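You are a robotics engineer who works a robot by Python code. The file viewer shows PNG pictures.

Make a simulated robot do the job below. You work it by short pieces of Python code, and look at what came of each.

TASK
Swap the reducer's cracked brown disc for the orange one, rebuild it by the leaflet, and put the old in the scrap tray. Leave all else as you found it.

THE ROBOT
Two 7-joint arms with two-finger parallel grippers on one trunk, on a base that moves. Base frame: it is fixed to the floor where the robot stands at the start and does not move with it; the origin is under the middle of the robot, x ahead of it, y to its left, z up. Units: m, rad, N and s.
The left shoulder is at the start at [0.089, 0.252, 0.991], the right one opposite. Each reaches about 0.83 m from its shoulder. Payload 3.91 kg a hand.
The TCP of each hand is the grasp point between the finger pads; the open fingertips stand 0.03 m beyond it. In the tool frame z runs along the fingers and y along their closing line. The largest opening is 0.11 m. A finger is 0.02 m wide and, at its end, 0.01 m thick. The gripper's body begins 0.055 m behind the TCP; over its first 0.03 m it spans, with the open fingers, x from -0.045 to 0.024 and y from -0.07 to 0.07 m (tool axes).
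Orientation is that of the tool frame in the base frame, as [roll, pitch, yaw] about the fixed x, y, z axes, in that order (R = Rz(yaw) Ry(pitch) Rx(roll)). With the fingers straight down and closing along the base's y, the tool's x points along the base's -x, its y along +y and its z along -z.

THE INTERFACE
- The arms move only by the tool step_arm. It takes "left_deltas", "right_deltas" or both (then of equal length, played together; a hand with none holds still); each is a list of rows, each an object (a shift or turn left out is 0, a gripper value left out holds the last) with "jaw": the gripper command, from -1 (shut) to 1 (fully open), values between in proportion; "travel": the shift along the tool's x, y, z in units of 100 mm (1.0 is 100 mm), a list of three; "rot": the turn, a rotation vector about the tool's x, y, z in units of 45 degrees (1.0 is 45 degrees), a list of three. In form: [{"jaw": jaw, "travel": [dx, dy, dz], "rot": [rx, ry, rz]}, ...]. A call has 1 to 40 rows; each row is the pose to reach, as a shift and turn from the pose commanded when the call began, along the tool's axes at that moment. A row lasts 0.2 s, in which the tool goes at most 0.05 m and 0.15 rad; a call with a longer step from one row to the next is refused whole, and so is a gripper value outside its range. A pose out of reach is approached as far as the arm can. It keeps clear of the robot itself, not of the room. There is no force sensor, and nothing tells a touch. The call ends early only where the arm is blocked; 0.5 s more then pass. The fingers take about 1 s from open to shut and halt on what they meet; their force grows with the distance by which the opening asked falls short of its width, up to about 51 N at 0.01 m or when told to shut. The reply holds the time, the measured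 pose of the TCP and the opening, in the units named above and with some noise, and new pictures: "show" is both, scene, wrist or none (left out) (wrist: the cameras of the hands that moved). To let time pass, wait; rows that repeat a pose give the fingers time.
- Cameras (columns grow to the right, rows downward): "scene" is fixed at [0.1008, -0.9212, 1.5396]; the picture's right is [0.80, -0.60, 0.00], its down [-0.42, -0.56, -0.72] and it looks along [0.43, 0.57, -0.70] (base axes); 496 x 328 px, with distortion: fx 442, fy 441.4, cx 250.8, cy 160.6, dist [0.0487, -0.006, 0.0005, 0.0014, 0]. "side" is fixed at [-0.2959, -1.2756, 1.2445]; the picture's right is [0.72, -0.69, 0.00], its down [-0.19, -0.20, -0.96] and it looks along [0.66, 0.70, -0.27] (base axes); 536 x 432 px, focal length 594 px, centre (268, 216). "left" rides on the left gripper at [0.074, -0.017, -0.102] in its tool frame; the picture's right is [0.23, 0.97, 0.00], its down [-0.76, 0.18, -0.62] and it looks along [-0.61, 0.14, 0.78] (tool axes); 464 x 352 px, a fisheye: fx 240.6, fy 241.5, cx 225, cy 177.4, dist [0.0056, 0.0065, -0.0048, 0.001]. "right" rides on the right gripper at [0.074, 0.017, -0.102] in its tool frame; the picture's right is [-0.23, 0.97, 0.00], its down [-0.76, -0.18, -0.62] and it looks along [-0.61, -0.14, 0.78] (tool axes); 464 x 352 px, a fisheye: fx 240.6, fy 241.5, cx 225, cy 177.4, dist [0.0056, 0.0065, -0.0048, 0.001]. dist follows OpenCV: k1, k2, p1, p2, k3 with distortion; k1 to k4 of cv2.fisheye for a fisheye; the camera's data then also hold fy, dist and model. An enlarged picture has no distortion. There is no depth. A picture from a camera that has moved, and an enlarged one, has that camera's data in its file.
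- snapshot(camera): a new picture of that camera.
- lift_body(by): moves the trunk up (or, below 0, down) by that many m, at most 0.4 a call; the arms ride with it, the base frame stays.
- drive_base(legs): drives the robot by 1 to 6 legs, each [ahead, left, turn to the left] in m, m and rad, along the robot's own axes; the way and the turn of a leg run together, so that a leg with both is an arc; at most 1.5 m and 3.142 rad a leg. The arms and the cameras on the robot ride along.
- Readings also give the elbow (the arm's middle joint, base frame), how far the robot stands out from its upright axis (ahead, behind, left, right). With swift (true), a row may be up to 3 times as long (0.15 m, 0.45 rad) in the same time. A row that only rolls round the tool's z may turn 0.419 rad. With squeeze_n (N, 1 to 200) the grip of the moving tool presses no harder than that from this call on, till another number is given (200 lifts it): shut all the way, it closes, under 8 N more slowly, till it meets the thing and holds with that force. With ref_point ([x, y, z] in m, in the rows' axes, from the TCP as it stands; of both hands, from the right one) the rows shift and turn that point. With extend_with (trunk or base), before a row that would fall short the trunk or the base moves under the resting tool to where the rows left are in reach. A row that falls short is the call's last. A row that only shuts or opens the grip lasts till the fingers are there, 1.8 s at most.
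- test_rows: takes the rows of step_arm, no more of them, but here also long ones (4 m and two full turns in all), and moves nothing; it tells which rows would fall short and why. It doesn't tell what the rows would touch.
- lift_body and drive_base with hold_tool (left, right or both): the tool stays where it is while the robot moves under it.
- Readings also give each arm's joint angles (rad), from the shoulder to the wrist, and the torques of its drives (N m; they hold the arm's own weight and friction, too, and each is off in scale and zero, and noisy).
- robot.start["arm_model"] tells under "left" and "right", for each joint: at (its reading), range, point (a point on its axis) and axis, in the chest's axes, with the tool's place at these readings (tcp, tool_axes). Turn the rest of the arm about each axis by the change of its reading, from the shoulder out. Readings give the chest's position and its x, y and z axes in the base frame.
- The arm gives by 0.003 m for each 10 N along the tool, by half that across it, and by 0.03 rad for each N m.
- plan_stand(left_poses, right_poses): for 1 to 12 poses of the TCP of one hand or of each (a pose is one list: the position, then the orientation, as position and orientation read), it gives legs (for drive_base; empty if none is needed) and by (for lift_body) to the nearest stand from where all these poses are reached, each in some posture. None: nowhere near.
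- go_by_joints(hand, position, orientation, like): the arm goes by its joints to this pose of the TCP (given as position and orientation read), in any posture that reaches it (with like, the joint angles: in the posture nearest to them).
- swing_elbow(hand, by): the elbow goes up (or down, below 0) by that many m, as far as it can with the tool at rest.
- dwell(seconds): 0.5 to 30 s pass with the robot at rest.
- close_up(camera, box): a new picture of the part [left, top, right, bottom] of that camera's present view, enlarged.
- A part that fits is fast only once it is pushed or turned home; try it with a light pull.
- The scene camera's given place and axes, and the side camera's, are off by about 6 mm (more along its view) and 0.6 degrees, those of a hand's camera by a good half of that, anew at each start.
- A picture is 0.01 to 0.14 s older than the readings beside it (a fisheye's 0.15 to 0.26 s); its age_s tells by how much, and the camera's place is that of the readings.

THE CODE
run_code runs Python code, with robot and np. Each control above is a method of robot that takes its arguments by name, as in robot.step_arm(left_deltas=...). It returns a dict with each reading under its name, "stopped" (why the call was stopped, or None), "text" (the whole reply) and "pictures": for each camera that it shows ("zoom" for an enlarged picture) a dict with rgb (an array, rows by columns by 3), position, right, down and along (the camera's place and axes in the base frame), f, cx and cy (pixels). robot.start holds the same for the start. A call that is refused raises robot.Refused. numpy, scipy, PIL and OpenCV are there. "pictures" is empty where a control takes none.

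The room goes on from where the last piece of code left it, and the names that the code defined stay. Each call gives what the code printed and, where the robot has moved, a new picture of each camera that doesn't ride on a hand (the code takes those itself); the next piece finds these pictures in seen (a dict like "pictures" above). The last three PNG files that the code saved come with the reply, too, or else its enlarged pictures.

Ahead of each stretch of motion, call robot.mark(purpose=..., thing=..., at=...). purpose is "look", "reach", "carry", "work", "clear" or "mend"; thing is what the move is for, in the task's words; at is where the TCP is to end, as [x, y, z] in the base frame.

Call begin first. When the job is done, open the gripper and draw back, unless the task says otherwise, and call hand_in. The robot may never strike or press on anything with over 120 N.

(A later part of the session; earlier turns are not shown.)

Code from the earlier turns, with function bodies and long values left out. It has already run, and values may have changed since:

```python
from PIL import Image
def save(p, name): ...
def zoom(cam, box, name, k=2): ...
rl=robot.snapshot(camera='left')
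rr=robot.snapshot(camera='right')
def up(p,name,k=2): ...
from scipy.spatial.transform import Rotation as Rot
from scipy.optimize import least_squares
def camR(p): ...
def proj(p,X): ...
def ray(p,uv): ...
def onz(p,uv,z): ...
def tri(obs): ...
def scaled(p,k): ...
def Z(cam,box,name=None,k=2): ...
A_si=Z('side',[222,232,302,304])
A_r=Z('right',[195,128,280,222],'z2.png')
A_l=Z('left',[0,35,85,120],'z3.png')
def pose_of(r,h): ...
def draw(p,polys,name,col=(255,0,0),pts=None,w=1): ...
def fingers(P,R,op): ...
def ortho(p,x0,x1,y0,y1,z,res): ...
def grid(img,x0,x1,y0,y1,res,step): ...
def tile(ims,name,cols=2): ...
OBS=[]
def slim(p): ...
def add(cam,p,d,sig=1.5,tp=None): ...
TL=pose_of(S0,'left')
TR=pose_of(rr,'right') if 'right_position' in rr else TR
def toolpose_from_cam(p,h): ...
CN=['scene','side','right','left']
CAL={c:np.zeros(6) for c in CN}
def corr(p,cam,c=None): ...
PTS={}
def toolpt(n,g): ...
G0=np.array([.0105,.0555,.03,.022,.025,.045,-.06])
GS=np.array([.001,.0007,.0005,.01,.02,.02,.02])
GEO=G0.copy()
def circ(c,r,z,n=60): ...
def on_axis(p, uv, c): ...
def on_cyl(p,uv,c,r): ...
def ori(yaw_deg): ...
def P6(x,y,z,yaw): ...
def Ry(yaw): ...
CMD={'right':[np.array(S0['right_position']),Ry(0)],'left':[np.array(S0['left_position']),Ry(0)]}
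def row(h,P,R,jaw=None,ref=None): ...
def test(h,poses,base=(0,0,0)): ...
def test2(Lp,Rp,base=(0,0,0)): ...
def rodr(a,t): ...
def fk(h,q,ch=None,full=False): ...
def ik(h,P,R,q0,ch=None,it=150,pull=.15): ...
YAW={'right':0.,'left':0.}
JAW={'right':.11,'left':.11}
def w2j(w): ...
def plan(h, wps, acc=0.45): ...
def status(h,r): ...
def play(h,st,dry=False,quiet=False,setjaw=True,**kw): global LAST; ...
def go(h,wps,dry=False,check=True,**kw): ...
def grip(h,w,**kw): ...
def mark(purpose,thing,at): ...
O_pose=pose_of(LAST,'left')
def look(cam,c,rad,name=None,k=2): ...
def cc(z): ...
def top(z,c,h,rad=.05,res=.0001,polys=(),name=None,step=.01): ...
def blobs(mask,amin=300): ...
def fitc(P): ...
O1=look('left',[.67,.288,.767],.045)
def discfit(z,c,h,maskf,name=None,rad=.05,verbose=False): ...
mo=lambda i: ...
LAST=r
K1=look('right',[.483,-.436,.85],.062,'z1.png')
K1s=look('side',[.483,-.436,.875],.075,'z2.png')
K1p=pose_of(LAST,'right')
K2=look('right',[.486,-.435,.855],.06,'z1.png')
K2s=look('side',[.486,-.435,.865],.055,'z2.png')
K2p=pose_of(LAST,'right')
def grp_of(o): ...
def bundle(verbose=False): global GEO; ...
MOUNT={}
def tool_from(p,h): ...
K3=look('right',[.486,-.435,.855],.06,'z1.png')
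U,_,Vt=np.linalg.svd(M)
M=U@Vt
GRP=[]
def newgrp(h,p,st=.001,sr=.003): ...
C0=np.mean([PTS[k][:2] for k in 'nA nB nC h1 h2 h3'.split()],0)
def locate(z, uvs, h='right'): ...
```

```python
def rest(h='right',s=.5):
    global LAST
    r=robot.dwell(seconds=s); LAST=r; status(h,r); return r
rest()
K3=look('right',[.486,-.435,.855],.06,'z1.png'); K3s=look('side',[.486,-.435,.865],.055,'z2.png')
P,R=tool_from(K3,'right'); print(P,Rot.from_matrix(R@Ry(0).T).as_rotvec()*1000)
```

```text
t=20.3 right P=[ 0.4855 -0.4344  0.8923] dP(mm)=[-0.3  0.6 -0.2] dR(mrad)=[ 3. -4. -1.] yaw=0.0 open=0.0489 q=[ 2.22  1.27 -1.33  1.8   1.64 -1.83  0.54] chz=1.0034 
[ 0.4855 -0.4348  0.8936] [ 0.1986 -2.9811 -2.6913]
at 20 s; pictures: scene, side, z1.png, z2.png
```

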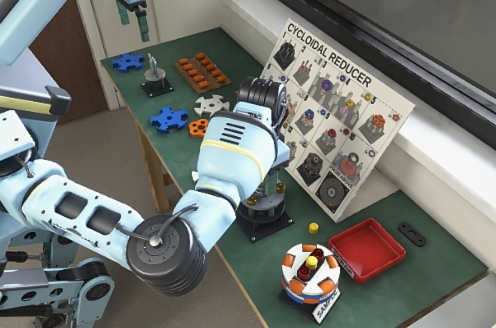

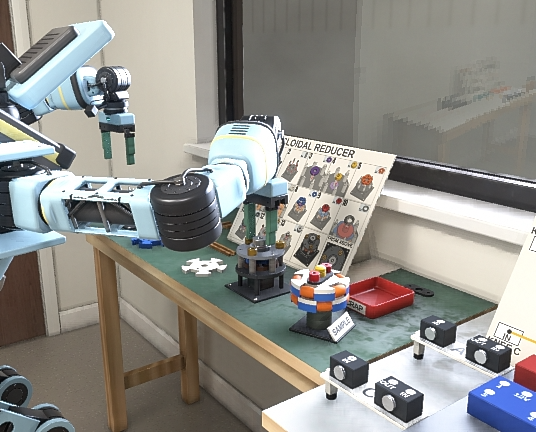

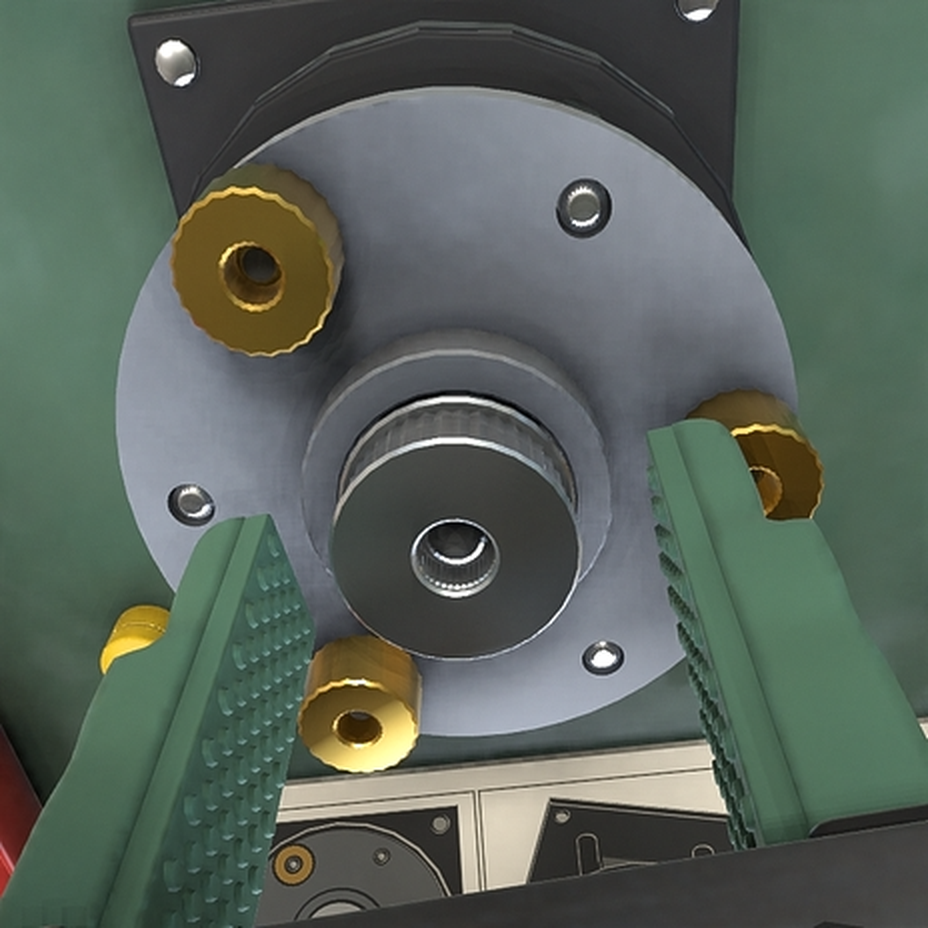

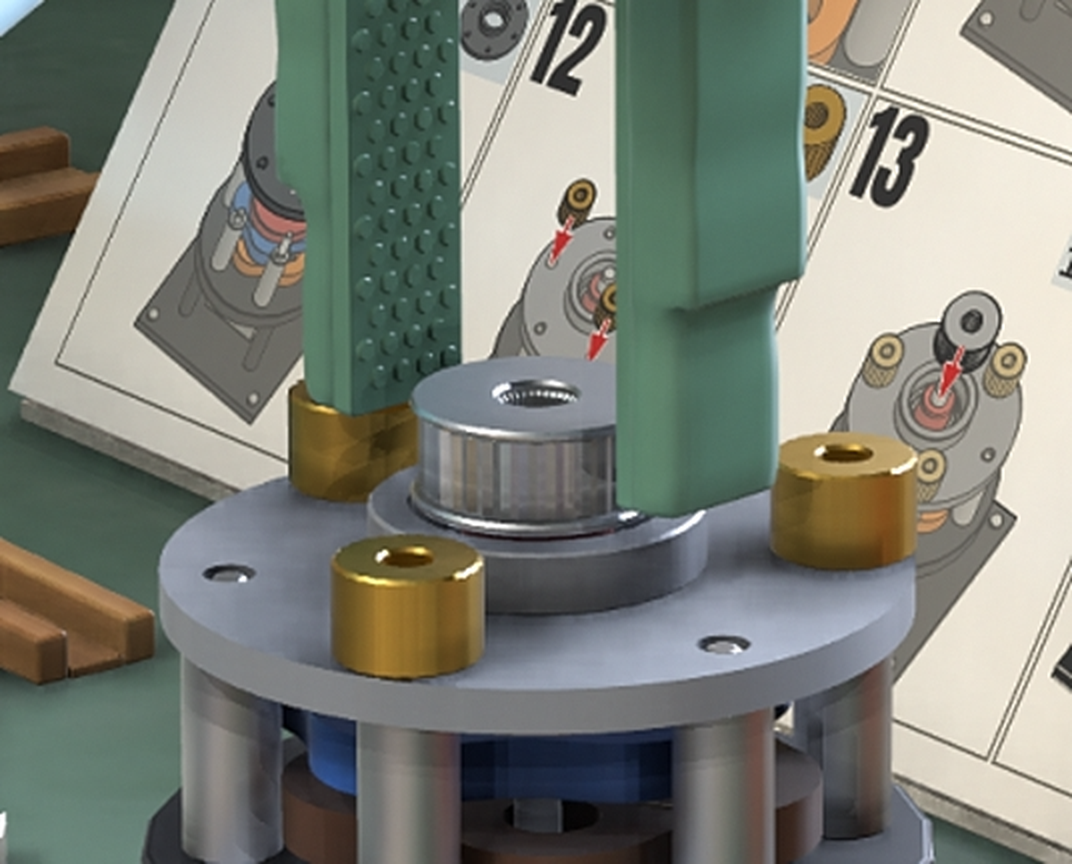

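```python
def same(o,p): return o[1]['f']==p['f'] and o[1]['cx']==p['cx'] and np.allclose(o[1]['position'],p['position'])
OBS[:]=[o for o in OBS if not same(o,K2) and not (same(o,K1s) and o[5] is not None) and not (same(o,K2s) and o[5] is not None)]
def fixpic(z,h,P,R):
    z=dict(z); z['position']=P+R@MOUNT[h][0]; z['right'],z['down'],z['along']=MOUNT[h][1]@R.T; return z
def best_pose(z,h):
    a=tool_from(z,h); b=pose_of(LAST,h)
    return (a[0]+b[0])/2, Rot.from_matrix([a[1],b[1]]).mean().as_matrix()
GRP[3]=GRP[3][:3]+(.003,.005,GRP[3][5]); GRP[2]=GRP[2][:3]+(.003,.005,GRP[2][5]); GRP.pop()
K3=fixpic(K3,'right',*best_pose(K3,'right')); tp=newgrp('right',K3,.0005,.002)
add('right',K3,dict(knob=(455,558),nA=(253,276),nC=(358,729),h1=(584,208),h2=(603,658),h3=(192,504),S2=(177,63)),2)
add('right',K3,{'T+-':(269,514),'T--':(316,628),'T++':(648,432)},2.5,tp+(.0485,))
add('side',K3s,{'T++':(352,415),'T+-':(617,510)},2,tp+(.0485,))
bundle()
C0=np.mean([PTS[k][:2] for k in 'nA nB nC h1 h2 h3'.split()],0); print(C0)
locate(K3,dict(knob=(455,558),nA=(253,276),nC=(358,729),h1=(584,208),h2=(603,658),h3=(192,504),S2=(177,63)))
draw(cc(K3),fingers(*tp,.0485+.002)+[circ(C0,.0165,PTS['knob'][2])],'z1.png');
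```

```text
scene [ -2.5  -1.1  -5.2   6.    2.8 -13.3] [2.3 2.1 2.6 2.3 2.5 2.5]
side [-0.1  2.7  3.4  1.6 -2.  -3.1] [2.3 2.9 3.3 2.5 1.9 2.5]
right [ 1.7  1.4  5.5  6.2 -0.3  0.8] [0.3 0.6 0.6 3.2 1.9 1.7]
left [ 3.2  0.3  2.  -2.5  9.3 -2.3] [0.3 0.6 0.6 3.3 2.2 1.9]
geo [ 0.0099  0.0561  0.03    0.0234  0.0253  0.0461 -0.0643]
[[ 0.5 -0.1  0.4  0.1 -0.7 -0.3]
 [-0.5  0.8 -0.7  2.  -0.2  1. ]
 [-0.1 -0.3 -0.1 -0.1  0.  -0. ]
 [-2.1 -1.1 -0.3  0.4  0.6 -1.4]
 [ 0.1 -0.1  0.1  0.3  0.  -0.2]]
S2 [ 0.4312 -0.4769  0.766 ] [0.7 0.6 0.9]
h1 [ 0.4518 -0.412   0.8478] [0.5 0.5 0.7]
knob [ 0.4837 -0.4362  0.8708] [0.5 0.5 0.7]
nA [ 0.4468 -0.4517  0.8612] [0.5 0.5 0.7]
nB [ 0.4886 -0.3964  0.8612] [0.6 0.5 0.8]
nC [ 0.5157 -0.4604  0.8611] [0.6 0.5 0.8]
w1 [ 0.4717 -0.2616  0.7676] [0.8 0.7 1. ]
rms 0.40774748432564767
[ 0.4837 -0.4362]
locate: P [ 0.4856 -0.4347  0.893 ] rot [ 1.3 -3.2 -1.8] rms px 0.31 cmd [ 0.4858 -0.435   0.8925]
at 20 s; pictures: z1.png
```

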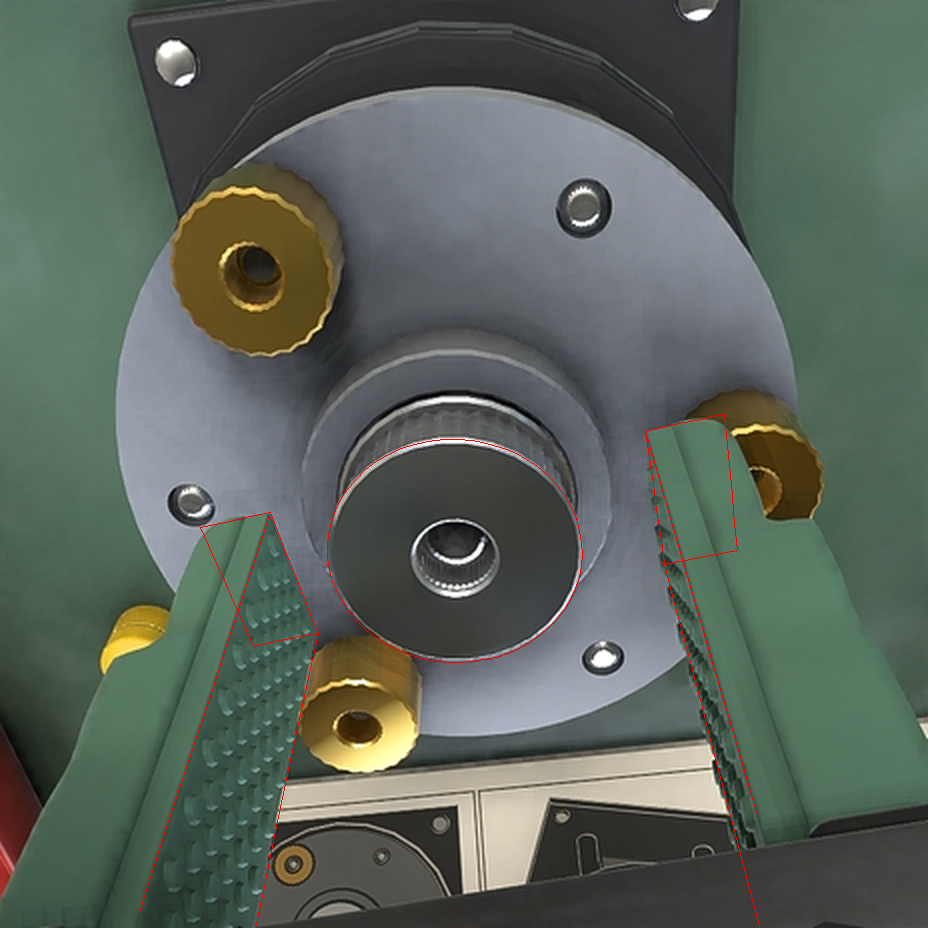

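```python
TZ=.7605
go('right',[dict(p=[.4839,-.4365,.8922],w=.042,v=.02)],quiet=True)
grip('right',0,squeeze_n=40)
GK=CMD['right'][0].copy()
ref_s=look('side',[*C0,.865],.04); tq0=np.array(LAST['right_joint torques'])
mark('work','pulley of the reducer',GK+[0,0,.004])
go('right',[dict(z=GK[2]+.004,v=.015)]); rest()
s=look('side',[*C0,.865],.04); tile([Image.fromarray(ref_s['rgb']).resize((536,432)),Image.fromarray(s['rgb']).resize((536,432))],'z1.png')
def force(h,r,tq0):
    P,R,pts,ax=fk(h,r[h+'_joint angles'],[np.array(r['chest position']),np.array(r['chest axes']).T],True)
    J=np.cross(ax,P-pts); dt=np.array(r[h+'_joint torques'])-tq0
    return np.linalg.lstsq(J,dt,rcond=None)[0].round(1), dt.round(2)
print(force('right',LAST,tq0))
```

```text
t=21.8 right P=[ 0.4828 -0.4359  0.8931] dP(mm)=[-1.1  0.6  0.9] dR(mrad)=[ 3. -4. -1.] yaw=0.0 open=0.0309 q=[ 2.22  1.28 -1.32  1.81  1.64 -1.82  0.54] chz=1.0034 
t=22.4 right P=[ 0.4831 -0.436   0.8951] dP(mm)=[-0.8  0.5 -1.1] dR(mrad)=[ 3. -2. -1.] yaw=0.0 open=0.0309 q=[ 2.23  1.28 -1.32  1.8   1.64 -1.83  0.54] chz=1.0034 
t=22.9 right P=[ 0.4831 -0.436   0.8951] dP(mm)=[-0.8  0.5 -1.1] dR(mrad)=[ 3. -2. -1.] yaw=0.0 open=0.0309 q=[ 2.23  1.28 -1.32  1.8   1.64 -1.83  0.54] chz=1.0034 
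(array([ 0.4, -1.1,  5. ]), array([ 1.31,  0.5 ,  2.44, -0.31, -0.2 ,  0.09, -0.04]))
at 23 s; pictures: scene, side, z1.png
```

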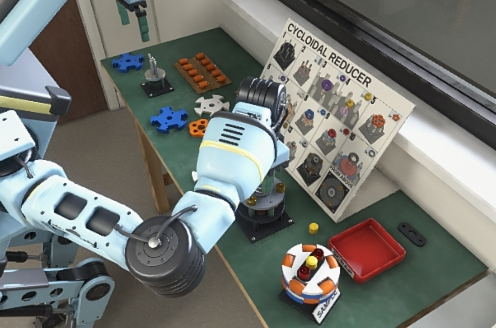

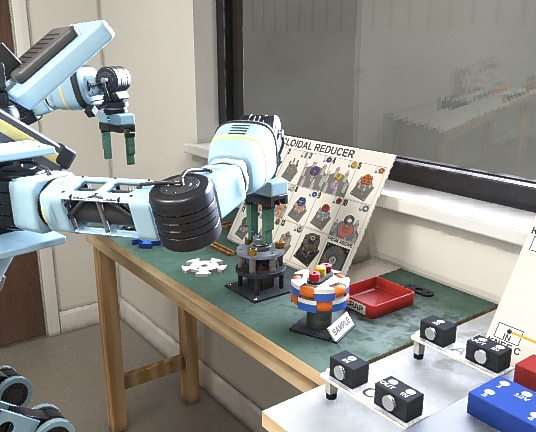

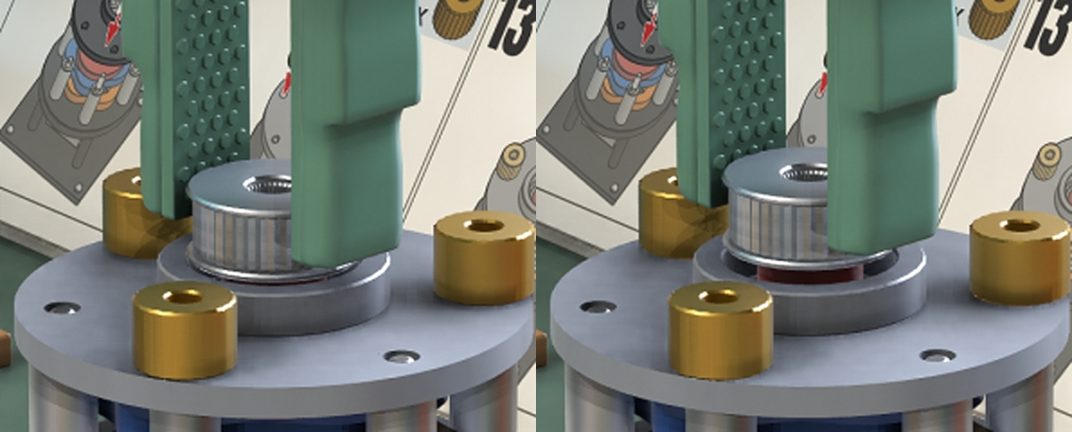

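```python
s=look('side',[*C0,.85],.04,'z1.png'); K4=look('right',[*C0,.865],.03,'z2.png')
Z('side',[303,225,333,250],'z3.png')
```

```text
at 23 s; pictures: z1.png, z2.png, z3.png
```

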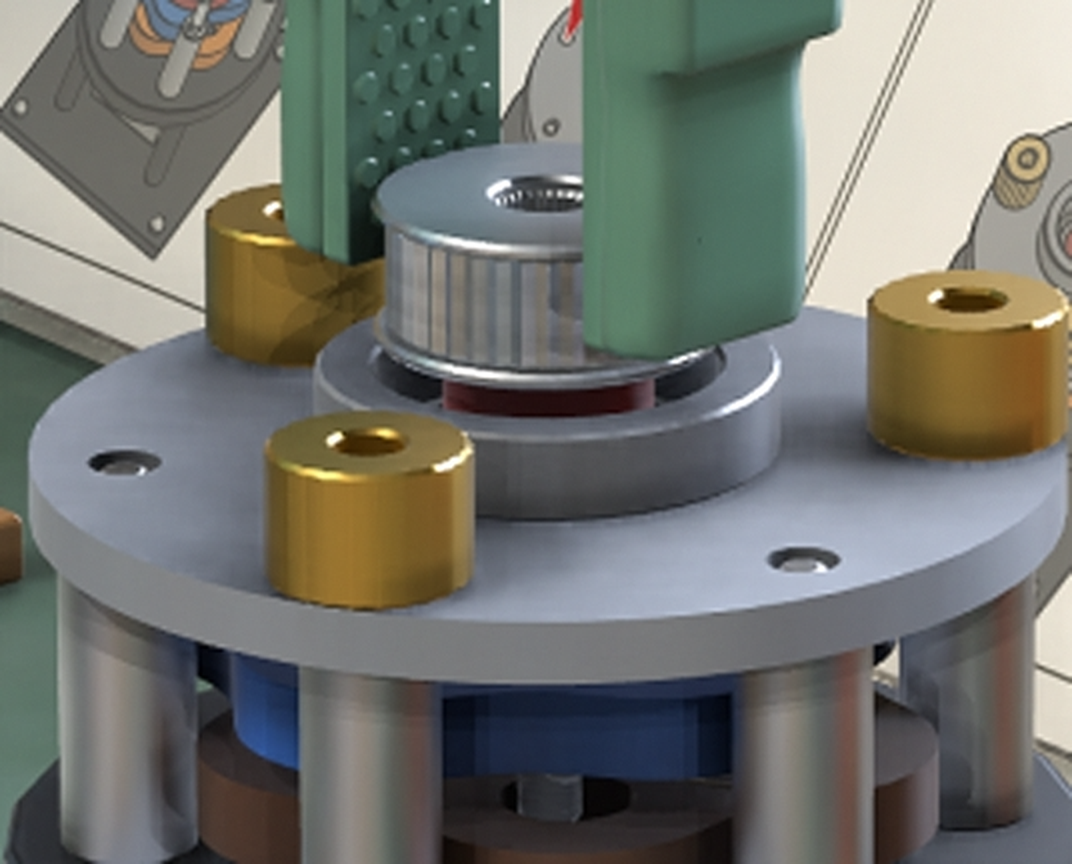

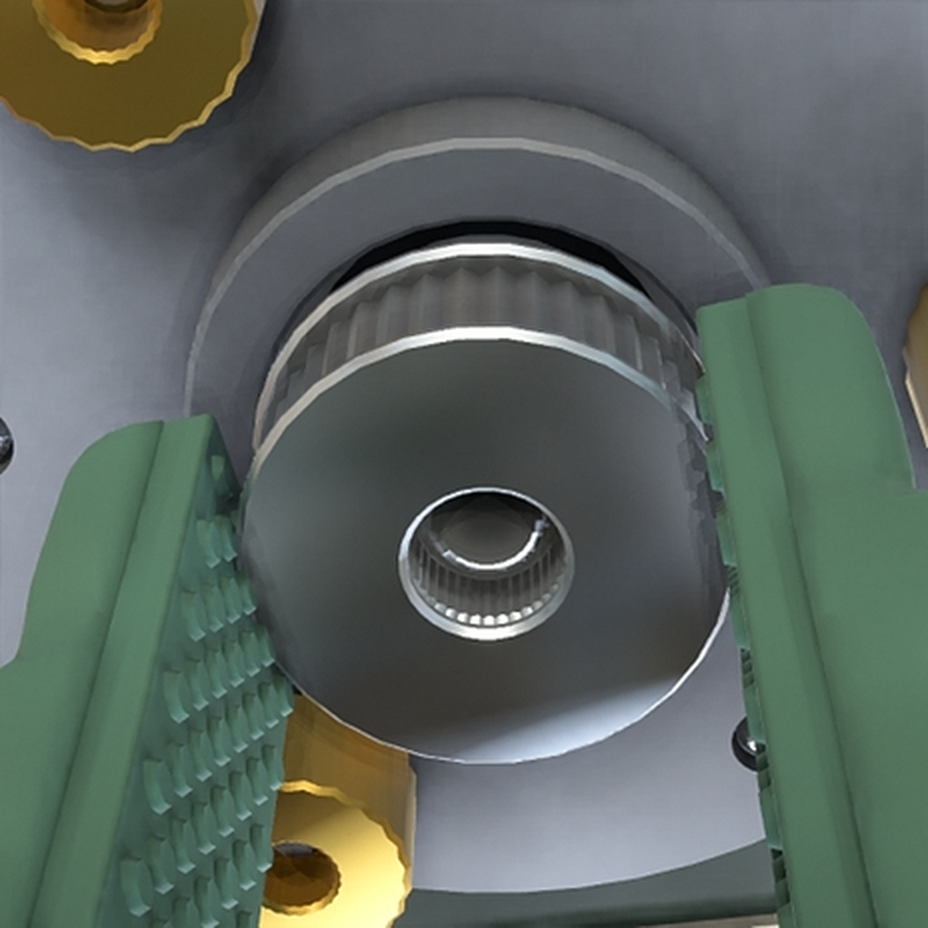

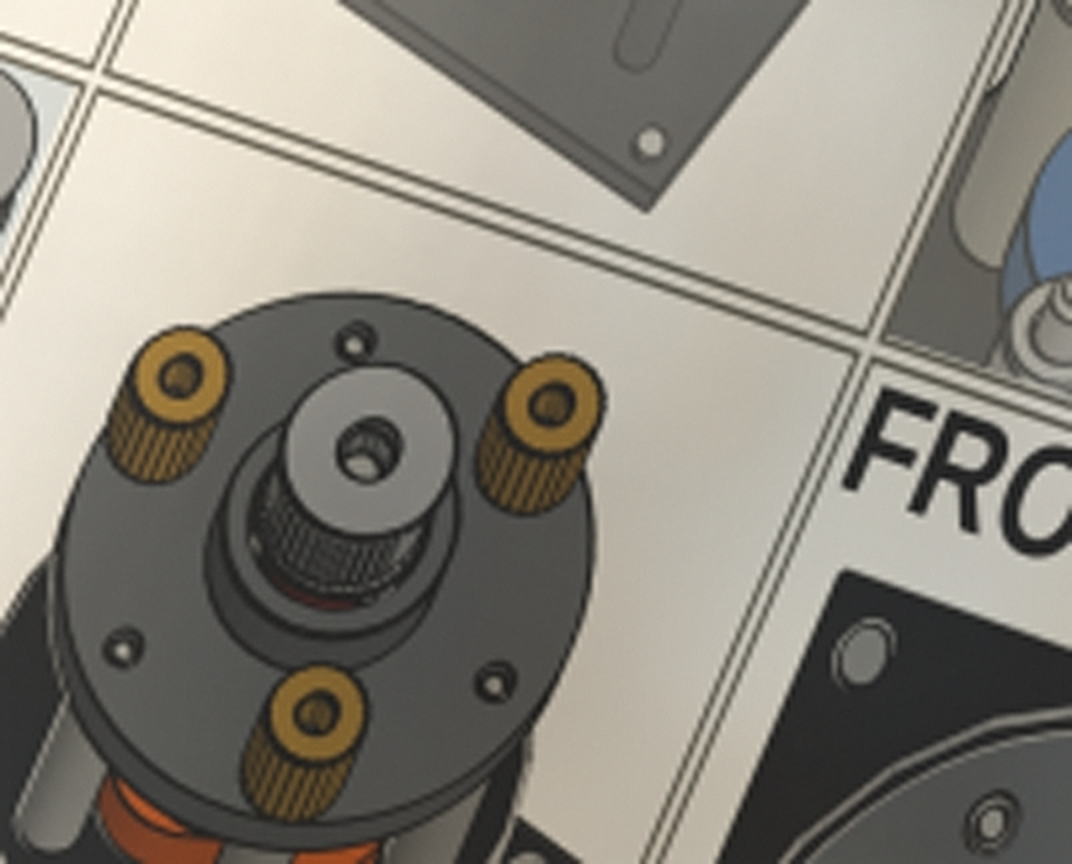

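```python
mark('work','pulley of the reducer',GK+[0,0,.012])
for dz in (.007,.010):
    go('right',[dict(z=GK[2]+dz,v=.015)]); F=force('right',LAST,tq0); print(F)
    if LAST['right_position'][2]>GK[2]+dz-.0015: break
s=look('side',[*C0,.86],.04,'z1.png')
```

```text
t=23.9 right P=[ 0.4832 -0.437   0.9006] dP(mm)=[-0.7 -0.5  1.4] dR(mrad)=[ 3. -4. -1.] yaw=0.0 open=0.0309 q=[ 2.23  1.27 -1.31  1.8   1.65 -1.84  0.54] chz=1.0034 
(array([ 0.2, -0.3, -2. ]), array([-0.76,  0.16, -0.65,  0.06, -0.13,  0.12, -0.03]))
at 24 s; pictures: scene, side, z1.png
```

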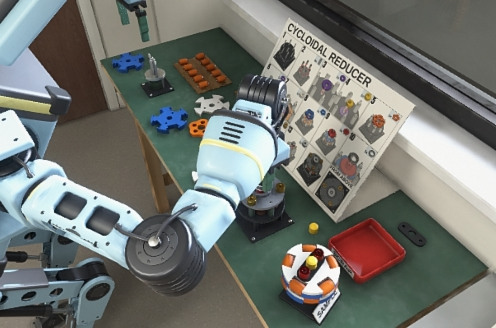

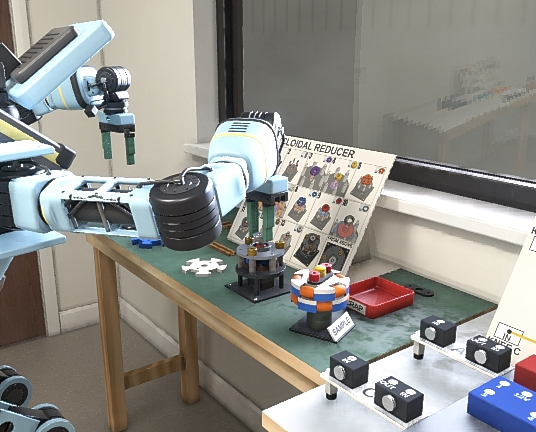

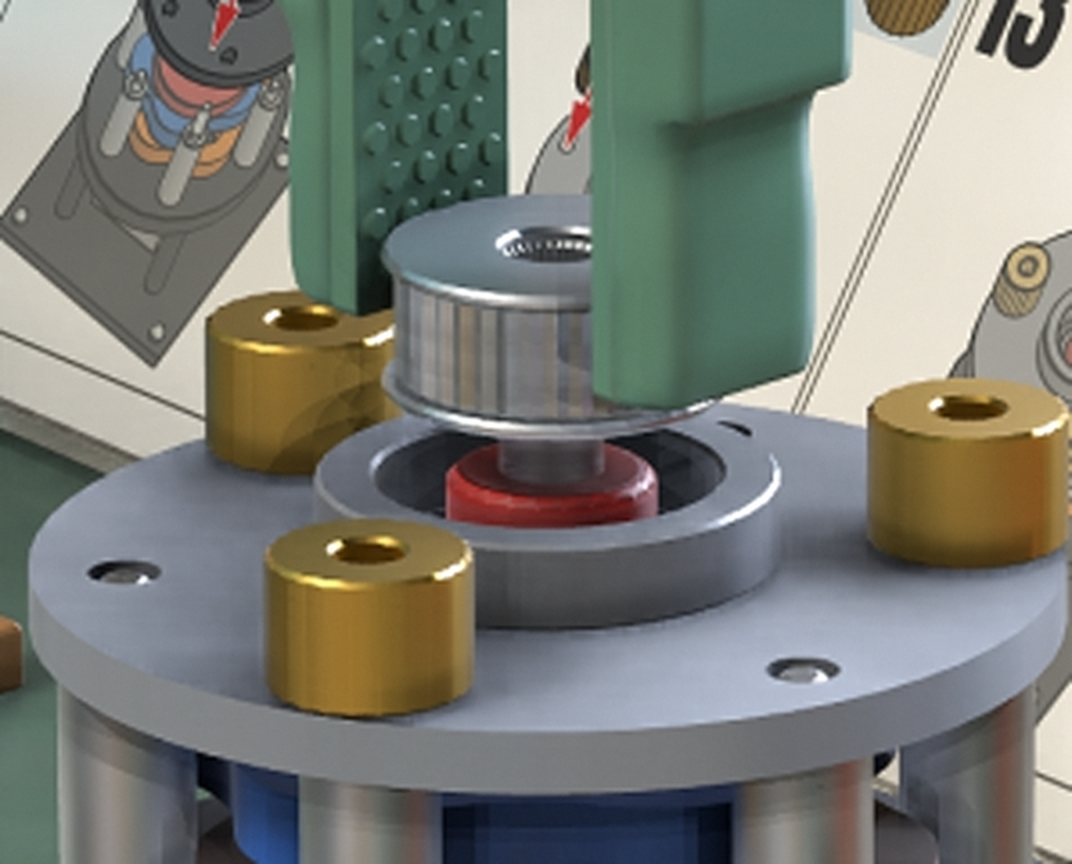

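```python
PK={}  # name -> dict(g=grasp cmd, yaw, p=set-down cmd, pyaw)
def carry(to,yaw,zc,vup=.06,zup=None,vdown=.025,zs=.008,**kw):
    P=CMD['right'][0]; to=np.array(to,float); w=[]
    if zup: w.append(dict(z=zup,v=vup,r=.002))
    w+=[dict(z=zc,v=.12,r=min(.02,(zc-(zup or P[2]))*.45)),dict(p=[to[0],to[1],zc],yaw=yaw,r=.025),dict(z=to[2]+zs,v=.14,r=.003),dict(z=to[2],v=vdown)]
    return go('right',w,**kw)
PK['pulley']=dict(g=GK.copy(),yaw=0,p=np.array([.548,-.292,.7972]),pyaw=0)
mark('carry','pulley of the reducer',PK['pulley']['p'])
carry(PK['pulley']['p'],0,.925,zup=.908)
look('side',[.548,-.292,.77],.05,'z1.png'); look('right',[.548,-.292,.77],.06,'z2.png');
```

```text
t=26.5 right P=[ 0.5477 -0.2928  0.7969] dP(mm)=[-0.3 -0.8 -0.3] dR(mrad)=[ 3. -4. -1.] yaw=0.0 open=0.0309 q=[ 2.11  0.91 -1.45  1.74  1.52 -1.62  0.83] chz=1.0006
at 27 s; pictures: scene, side, z1.png, z2.png
```

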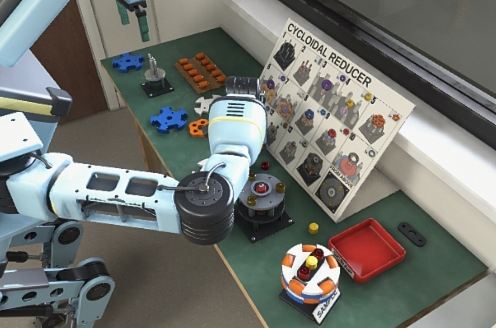

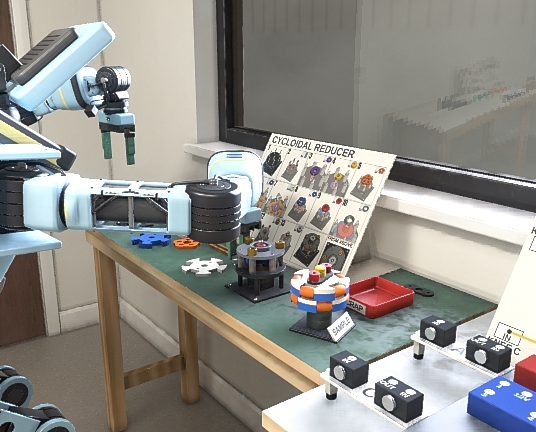

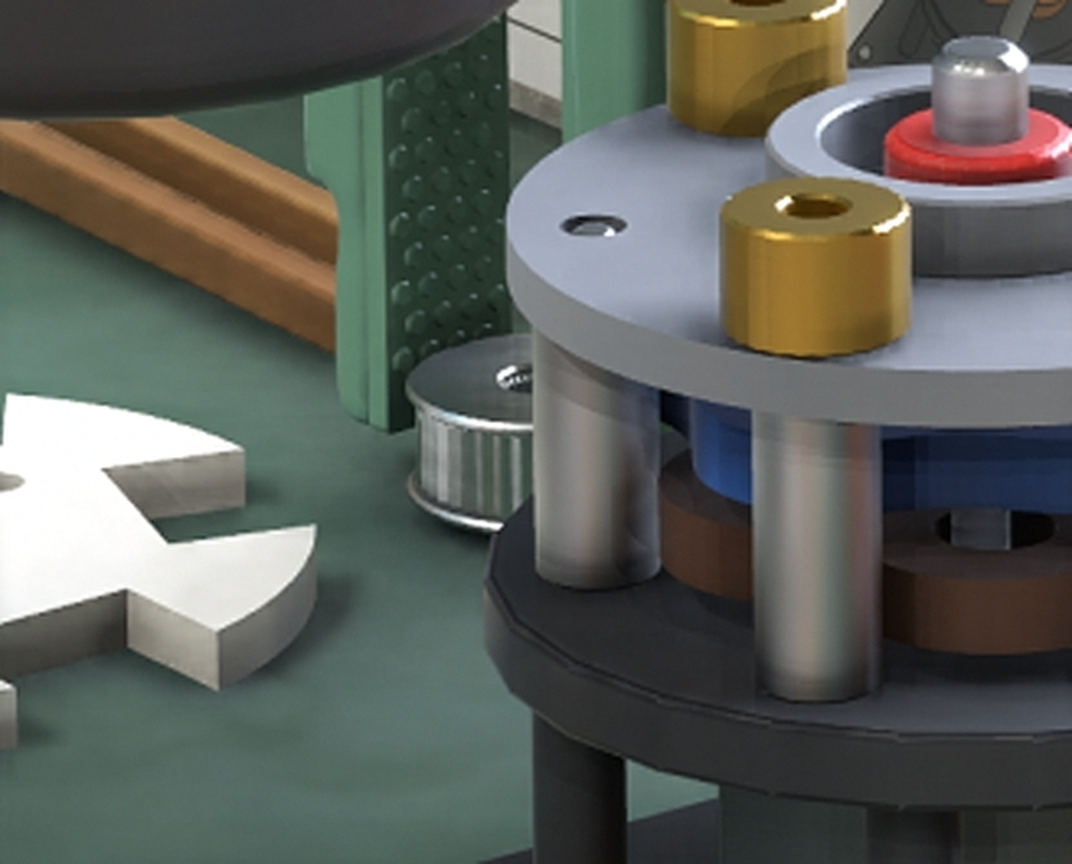

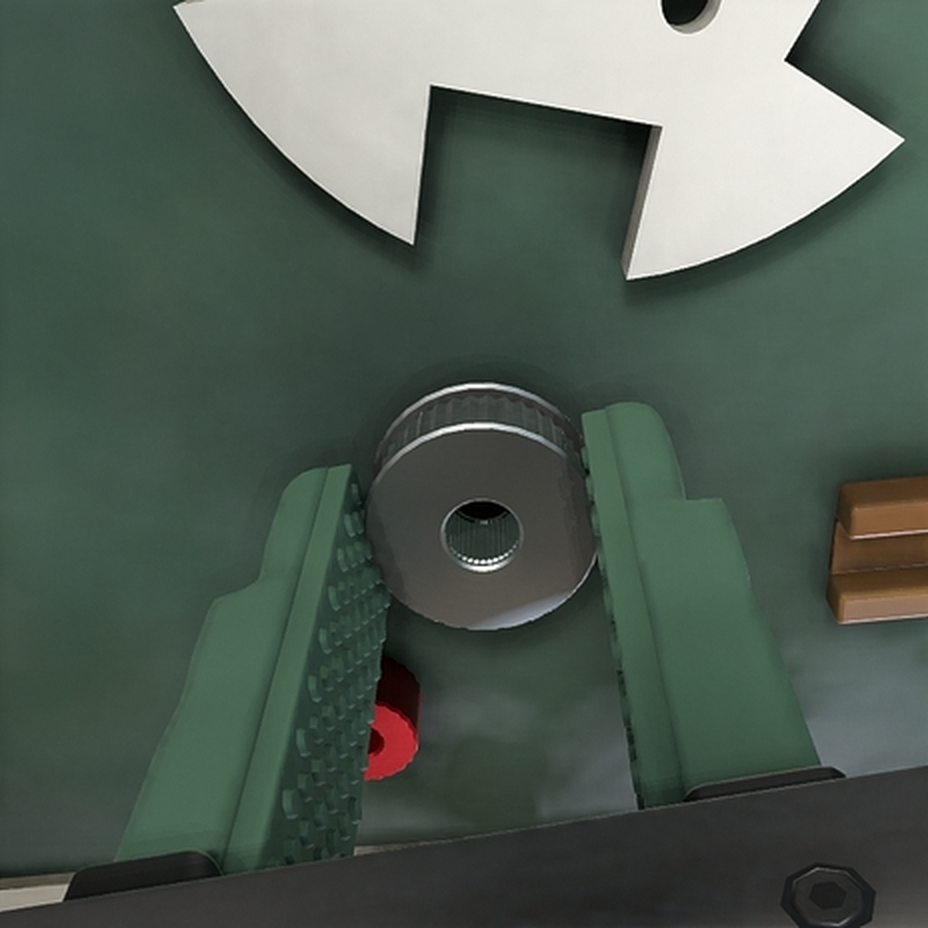

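```python
s=look('side',[.548,-.292,.77],.05)
print(on_axis(cc(s),(406,382),np.array([.5485,-.292])),on_axis(cc(s),(407,487),np.array([.5485,-.292])))
print('white plate corner top/bottom', onz(cc(s),(218,631),PTS['w1'][2]), on_axis(cc(s),(219,690),onz(cc(s),(218,631),PTS['w1'][2])))
p=corr(A_si,'side'); print('orig', on_axis(p,(421,75),C0),on_axis(p,(420,155),C0))
print(LAST['right_joint torques'],LAST['right_elbow'])
```

```text
(-0.0169, 0.7759) (-0.017, 0.7628)
white plate corner top/bottom [ 0.4816 -0.3118  0.7676] (-0.0001, 0.7605)
orig (-0.0164, 0.8704) (-0.0167, 0.8562)
[12.97, 2.52, 10.24, 1.06, 0.05, -0.14, -0.04] [0.3167, -0.4968, 0.9718]
at 27 s; pictures: 167_zoom.png
```

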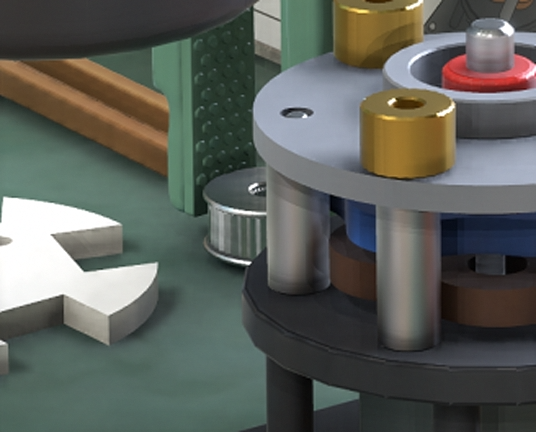

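```python
def reach(to,yaw,w,zc,wrel=None,vdown=.04,zs=.012,**kw):
    P=CMD['right'][0]; to=np.array(to,float)
    return go('right',[dict(z=P[2]+.012,v=.1,r=.002),dict(z=zc,v=.15,r=min(.02,(zc-P[2]-.012)*.45)),dict(p=[to[0],to[1],zc],yaw=yaw,w=w,r=min(.02,(zc-to[2]-zs)*.45)),dict(z=to[2]+zs,v=.14,r=.002),dict(z=to[2],v=vdown)],**kw)
mark('clear','pulley of the reducer',CMD['right'][0]+[0,0,.02])
grip('right',.044,quiet=True)
nB=PTS['nB'][:2]
mark('reach','brass nut of the reducer',[*nB,.886])
reach([*nB,.8862],0,.032,.915); rest()
N1=look('right',[*nB,.855],.055,'z1.png'); N1s=look('side',[*nB,.858],.04,'z2.png')
```

```text
t=29.7 right P=[ 0.4898 -0.3969  0.887 ] dP(mm)=[ 1.2 -0.5  0.8] dR(mrad)=[-5. -1. -2.] yaw=0.0 open=0.0325 q=[ 2.23  1.21 -1.35  1.85  1.65 -1.81  0.65] chz=1.0033 
t=30.2 right P=[ 0.4898 -0.3968  0.8871] dP(mm)=[ 1.2 -0.4  0.9] dR(mrad)=[-5. -1. -2.] yaw=0.0 open=0.0325 q=[ 2.23  1.21 -1.35  1.85  1.65 -1.81  0.65] chz=1.0033
at 30 s; pictures: scene, side, z1.png, z2.png
```

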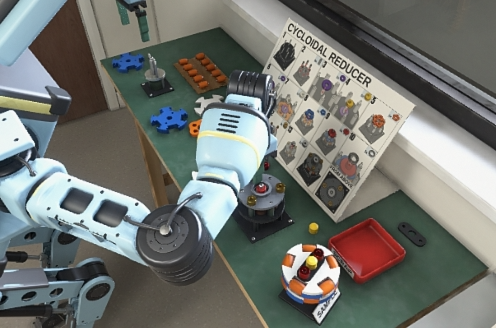

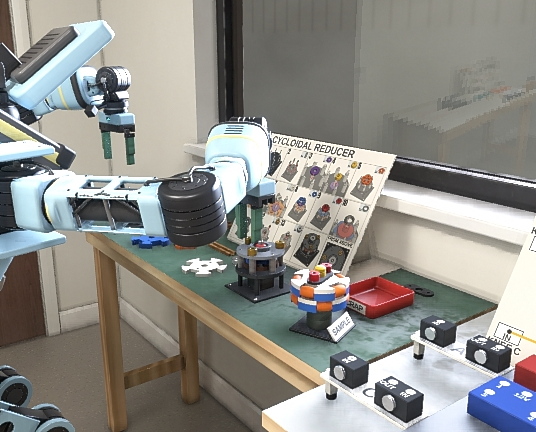

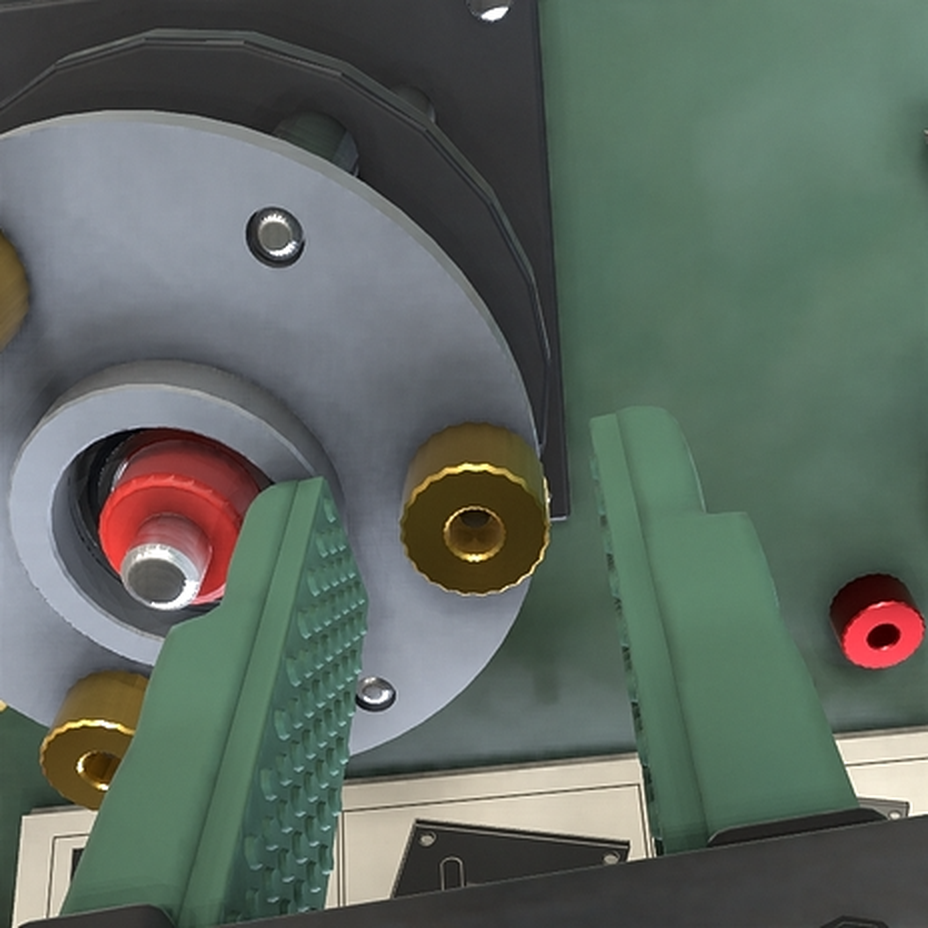

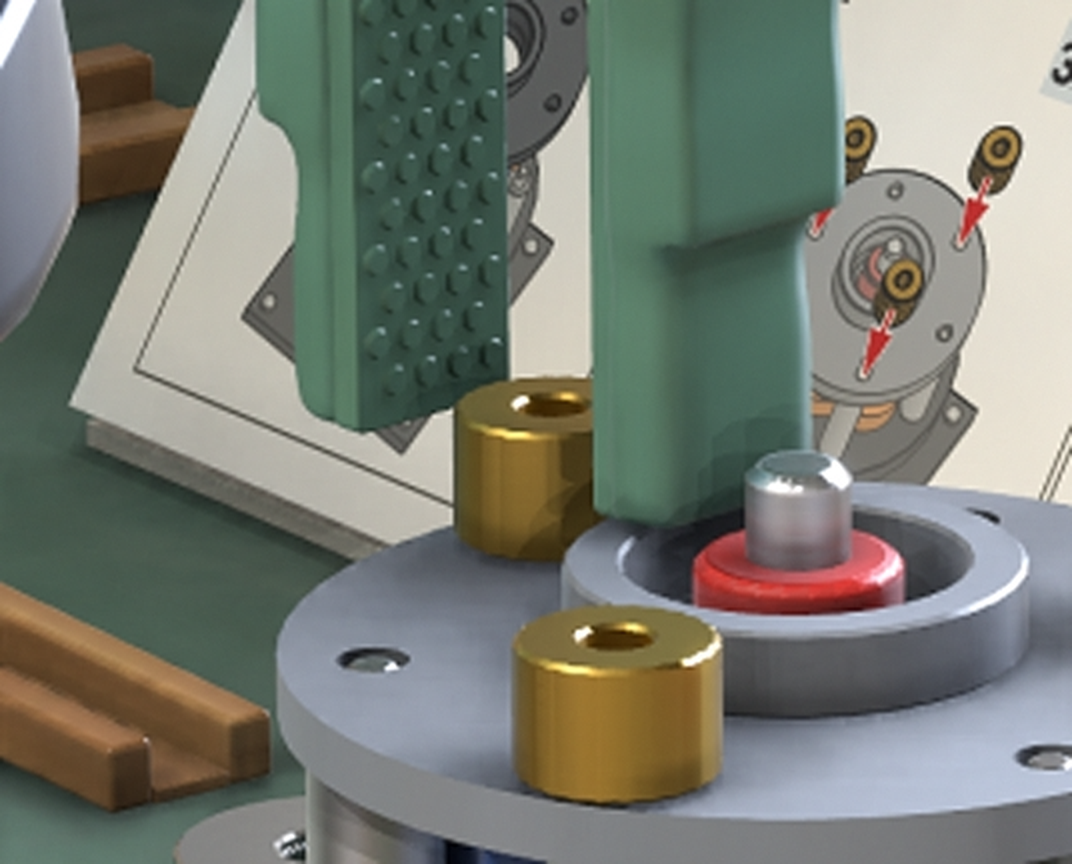

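```python
P,R=locate(N1,dict(nB=(475,533),h1=(276,237),h2=(376,694),r2=(883,637)))
tip=P+R@[0,0,.028]; print('off',(tip[:2]-nB)*1000,'tip z',P[2]-.03)
d=nB-tip[:2]
if np.linalg.norm(d)>.0008: go('right',[dict(p=CMD['right'][0]+np.r_[d,0],v=.02)],quiet=True)
grip('right',0,squeeze_n=40)
GB=CMD['right'][0].copy(); tq0=np.array(LAST['right_joint torques']); z0=LAST['right_position'][2]
ref_s=look('side',[*nB,.858],.04)
mark('work','brass nut of the reducer',GB+[0,0,.005])
go('right',[dict(z=GB[2]+.005,v=.015)]); print(force('right',LAST,tq0))
s=look('side',[*nB,.858],.04); tile([Image.fromarray(ref_s['rgb']).resize((536,432)),Image.fromarray(s['rgb']).resize((536,432))],'z1.png')
```

```text
locate: P [ 0.4886 -0.3966  0.8865] rot [-3.2 -1.   0.1] rms px 0.88 cmd [ 0.4886 -0.3964  0.8862]
off [ 0.0984 -0.314 ] tip z 0.8564886932267001
t=31.1 right P=[ 0.4899 -0.3967  0.8871] dP(mm)=[ 1.3 -0.3  0.9] dR(mrad)=[-5. -1. -2.] yaw=0.0 open=0.0176 q=[ 2.23  1.21 -1.35  1.85  1.65 -1.81  0.65] chz=1.0033 
t=31.7 right P=[ 0.49   -0.3967  0.8871] dP(mm)=[ 1.4 -0.3 -4.1] dR(mrad)=[-4.  3. -1.] yaw=0.0 open=0.0176 q=[ 2.23  1.21 -1.35  1.85  1.65 -1.81  0.65] chz=1.0032 
(array([ 0.4, -0.8, 12.6]), array([ 3.75,  0.31,  5.67, -0.44, -0.29, -0.2 , -0.01]))
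at 32 s; pictures: scene, side, z1.png
```

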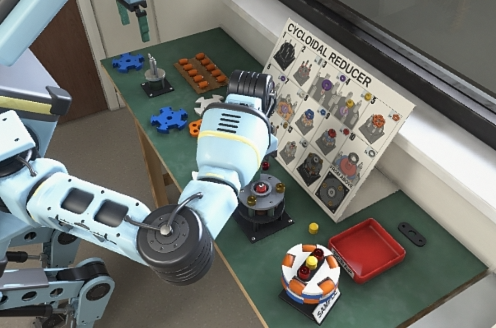

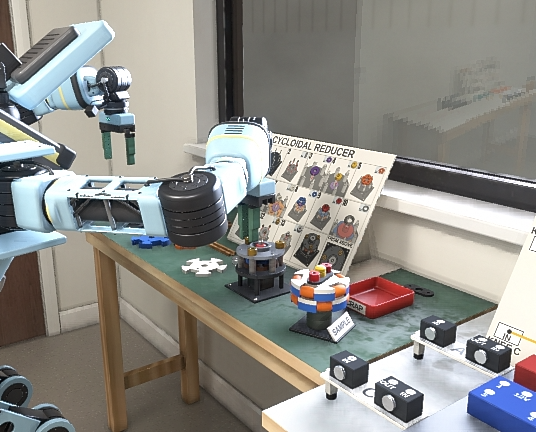

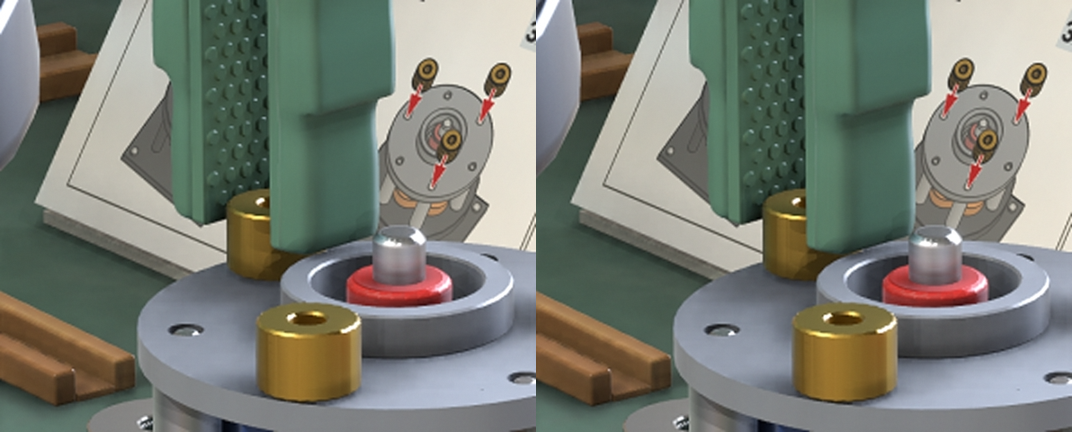

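```python
def roll(to,step=22.,h='right',**kw):
    a=YAW[h]; D=to-a; n=int(np.ceil(abs(D)/step))+1
    w=np.ones(n); w[0]=.5; w[-1]=.5
    if n==1: w[:]=1
    ys=a+D*np.cumsum(w)/w.sum()
    st=[np.r_[CMD[h][0],y,JAW[h]] for y in ys]
    global LAST
    rows=[{'rot':[0,0,float(-np.radians(y-a)/(np.pi/4))]} for y in ys]
    if kw.pop('dry',False): print(robot.test_rows(**{h+'_deltas':rows})['text']); return
    r=robot.step_arm(**{h+'_deltas':rows},**kw); LAST=r
    CMD[h]=[CMD[h][0],Ry(to)]; YAW[h]=to; status(h,r); print('   tq',r[h+'_joint torques'])
    if r['stopped']: print(r['text']); raise RuntimeError('stopped')
roll(180,dry=True)
mark('work','brass nut of the reducer',GB+[0,0,.001])
go('right',[dict(z=GB[2]+.0012,v=.02)]); print(force('right',LAST,tq0))
roll(180,step=18); print(force('right',LAST,tq0))
s=look('side',[*nB,.858],.04,'z1.png')
```

```text
every row is in reach
t=32.9 right P=[ 0.4899 -0.3967  0.8871] dP(mm)=[ 1.3 -0.3 -0.3] dR(mrad)=[-4.  1. -1.] yaw=0.0 open=0.0176 q=[ 2.23  1.21 -1.35  1.85  1.65 -1.81  0.65] chz=1.0034 
(array([-0. , -0.8,  7.8]), array([ 2.61,  0.37,  3.09, -0.19, -0.25, -0.08,  0.03]))
t=35.5 right P=[ 0.489  -0.396   0.8879] dP(mm)=[0.4 0.4 0.5] dR(mrad)=[-1. -1.  7.] yaw=180.0 open=0.0164 q=[ 2.22  1.21 -1.32  1.85  1.65 -1.82 -2.49] chz=1.0002 
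   tq [10.26, 0.36, 10.66, 0.62, 0.71, -0.32, -0.11]
(array([-3. ,  1. ,  2.9]), array([ 0.43,  0.15,  1.25,  0.63,  0.54, -0.18, -0.05]))
at 35 s; pictures: scene, side, z1.png
```

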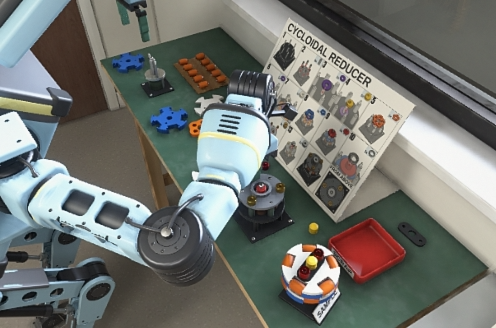

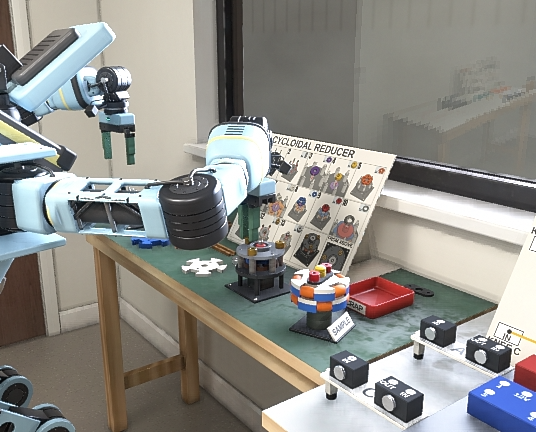

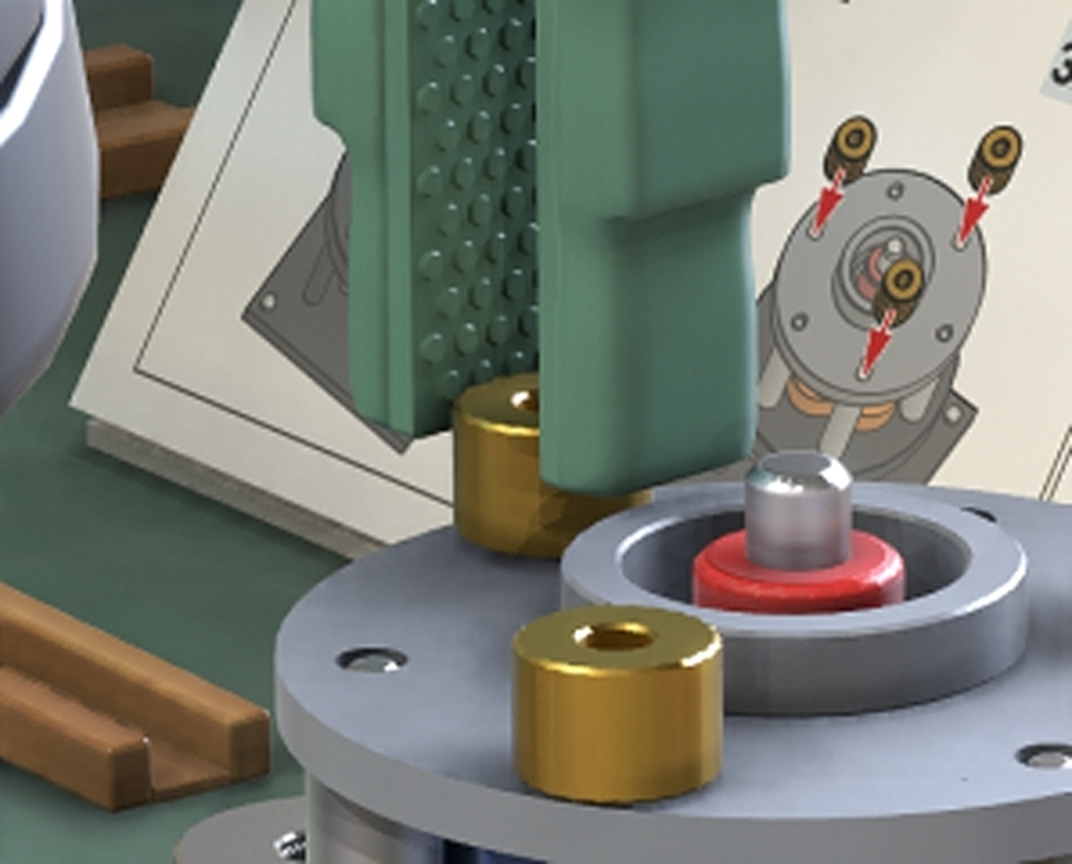

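```python
tq1=np.array(LAST['right_joint torques'])
go('right',[dict(z=GB[2]+.0042,v=.015)]); rest(); print(force('right',LAST,tq1))
s=look('side',[*nB,.858],.04,'z1.png'); N2=look('right',[*nB,.858],.03,'z2.png')
```

```text
t=36.0 right P=[ 0.489  -0.396   0.8879] dP(mm)=[ 0.4  0.4 -2.5] dR(mrad)=[-1. -0.  7.] yaw=180.0 open=0.0164 q=[ 2.22  1.21 -1.32  1.85  1.65 -1.83 -2.49] chz=1.0001 
t=36.5 right P=[ 0.489  -0.396   0.8879] dP(mm)=[ 0.4  0.4 -2.5] dR(mrad)=[-1. -0.  7.] yaw=180.0 open=0.0164 q=[ 2.22  1.21 -1.32  1.85  1.65 -1.83 -2.49] chz=1.0001 
(array([-0.5, -0.5,  6.8]), array([ 2.26,  0.3 ,  2.62, -0.13,  0.  , -0.1 ,  0.04]))
at 37 s; pictures: scene, side, z1.png, z2.png
```

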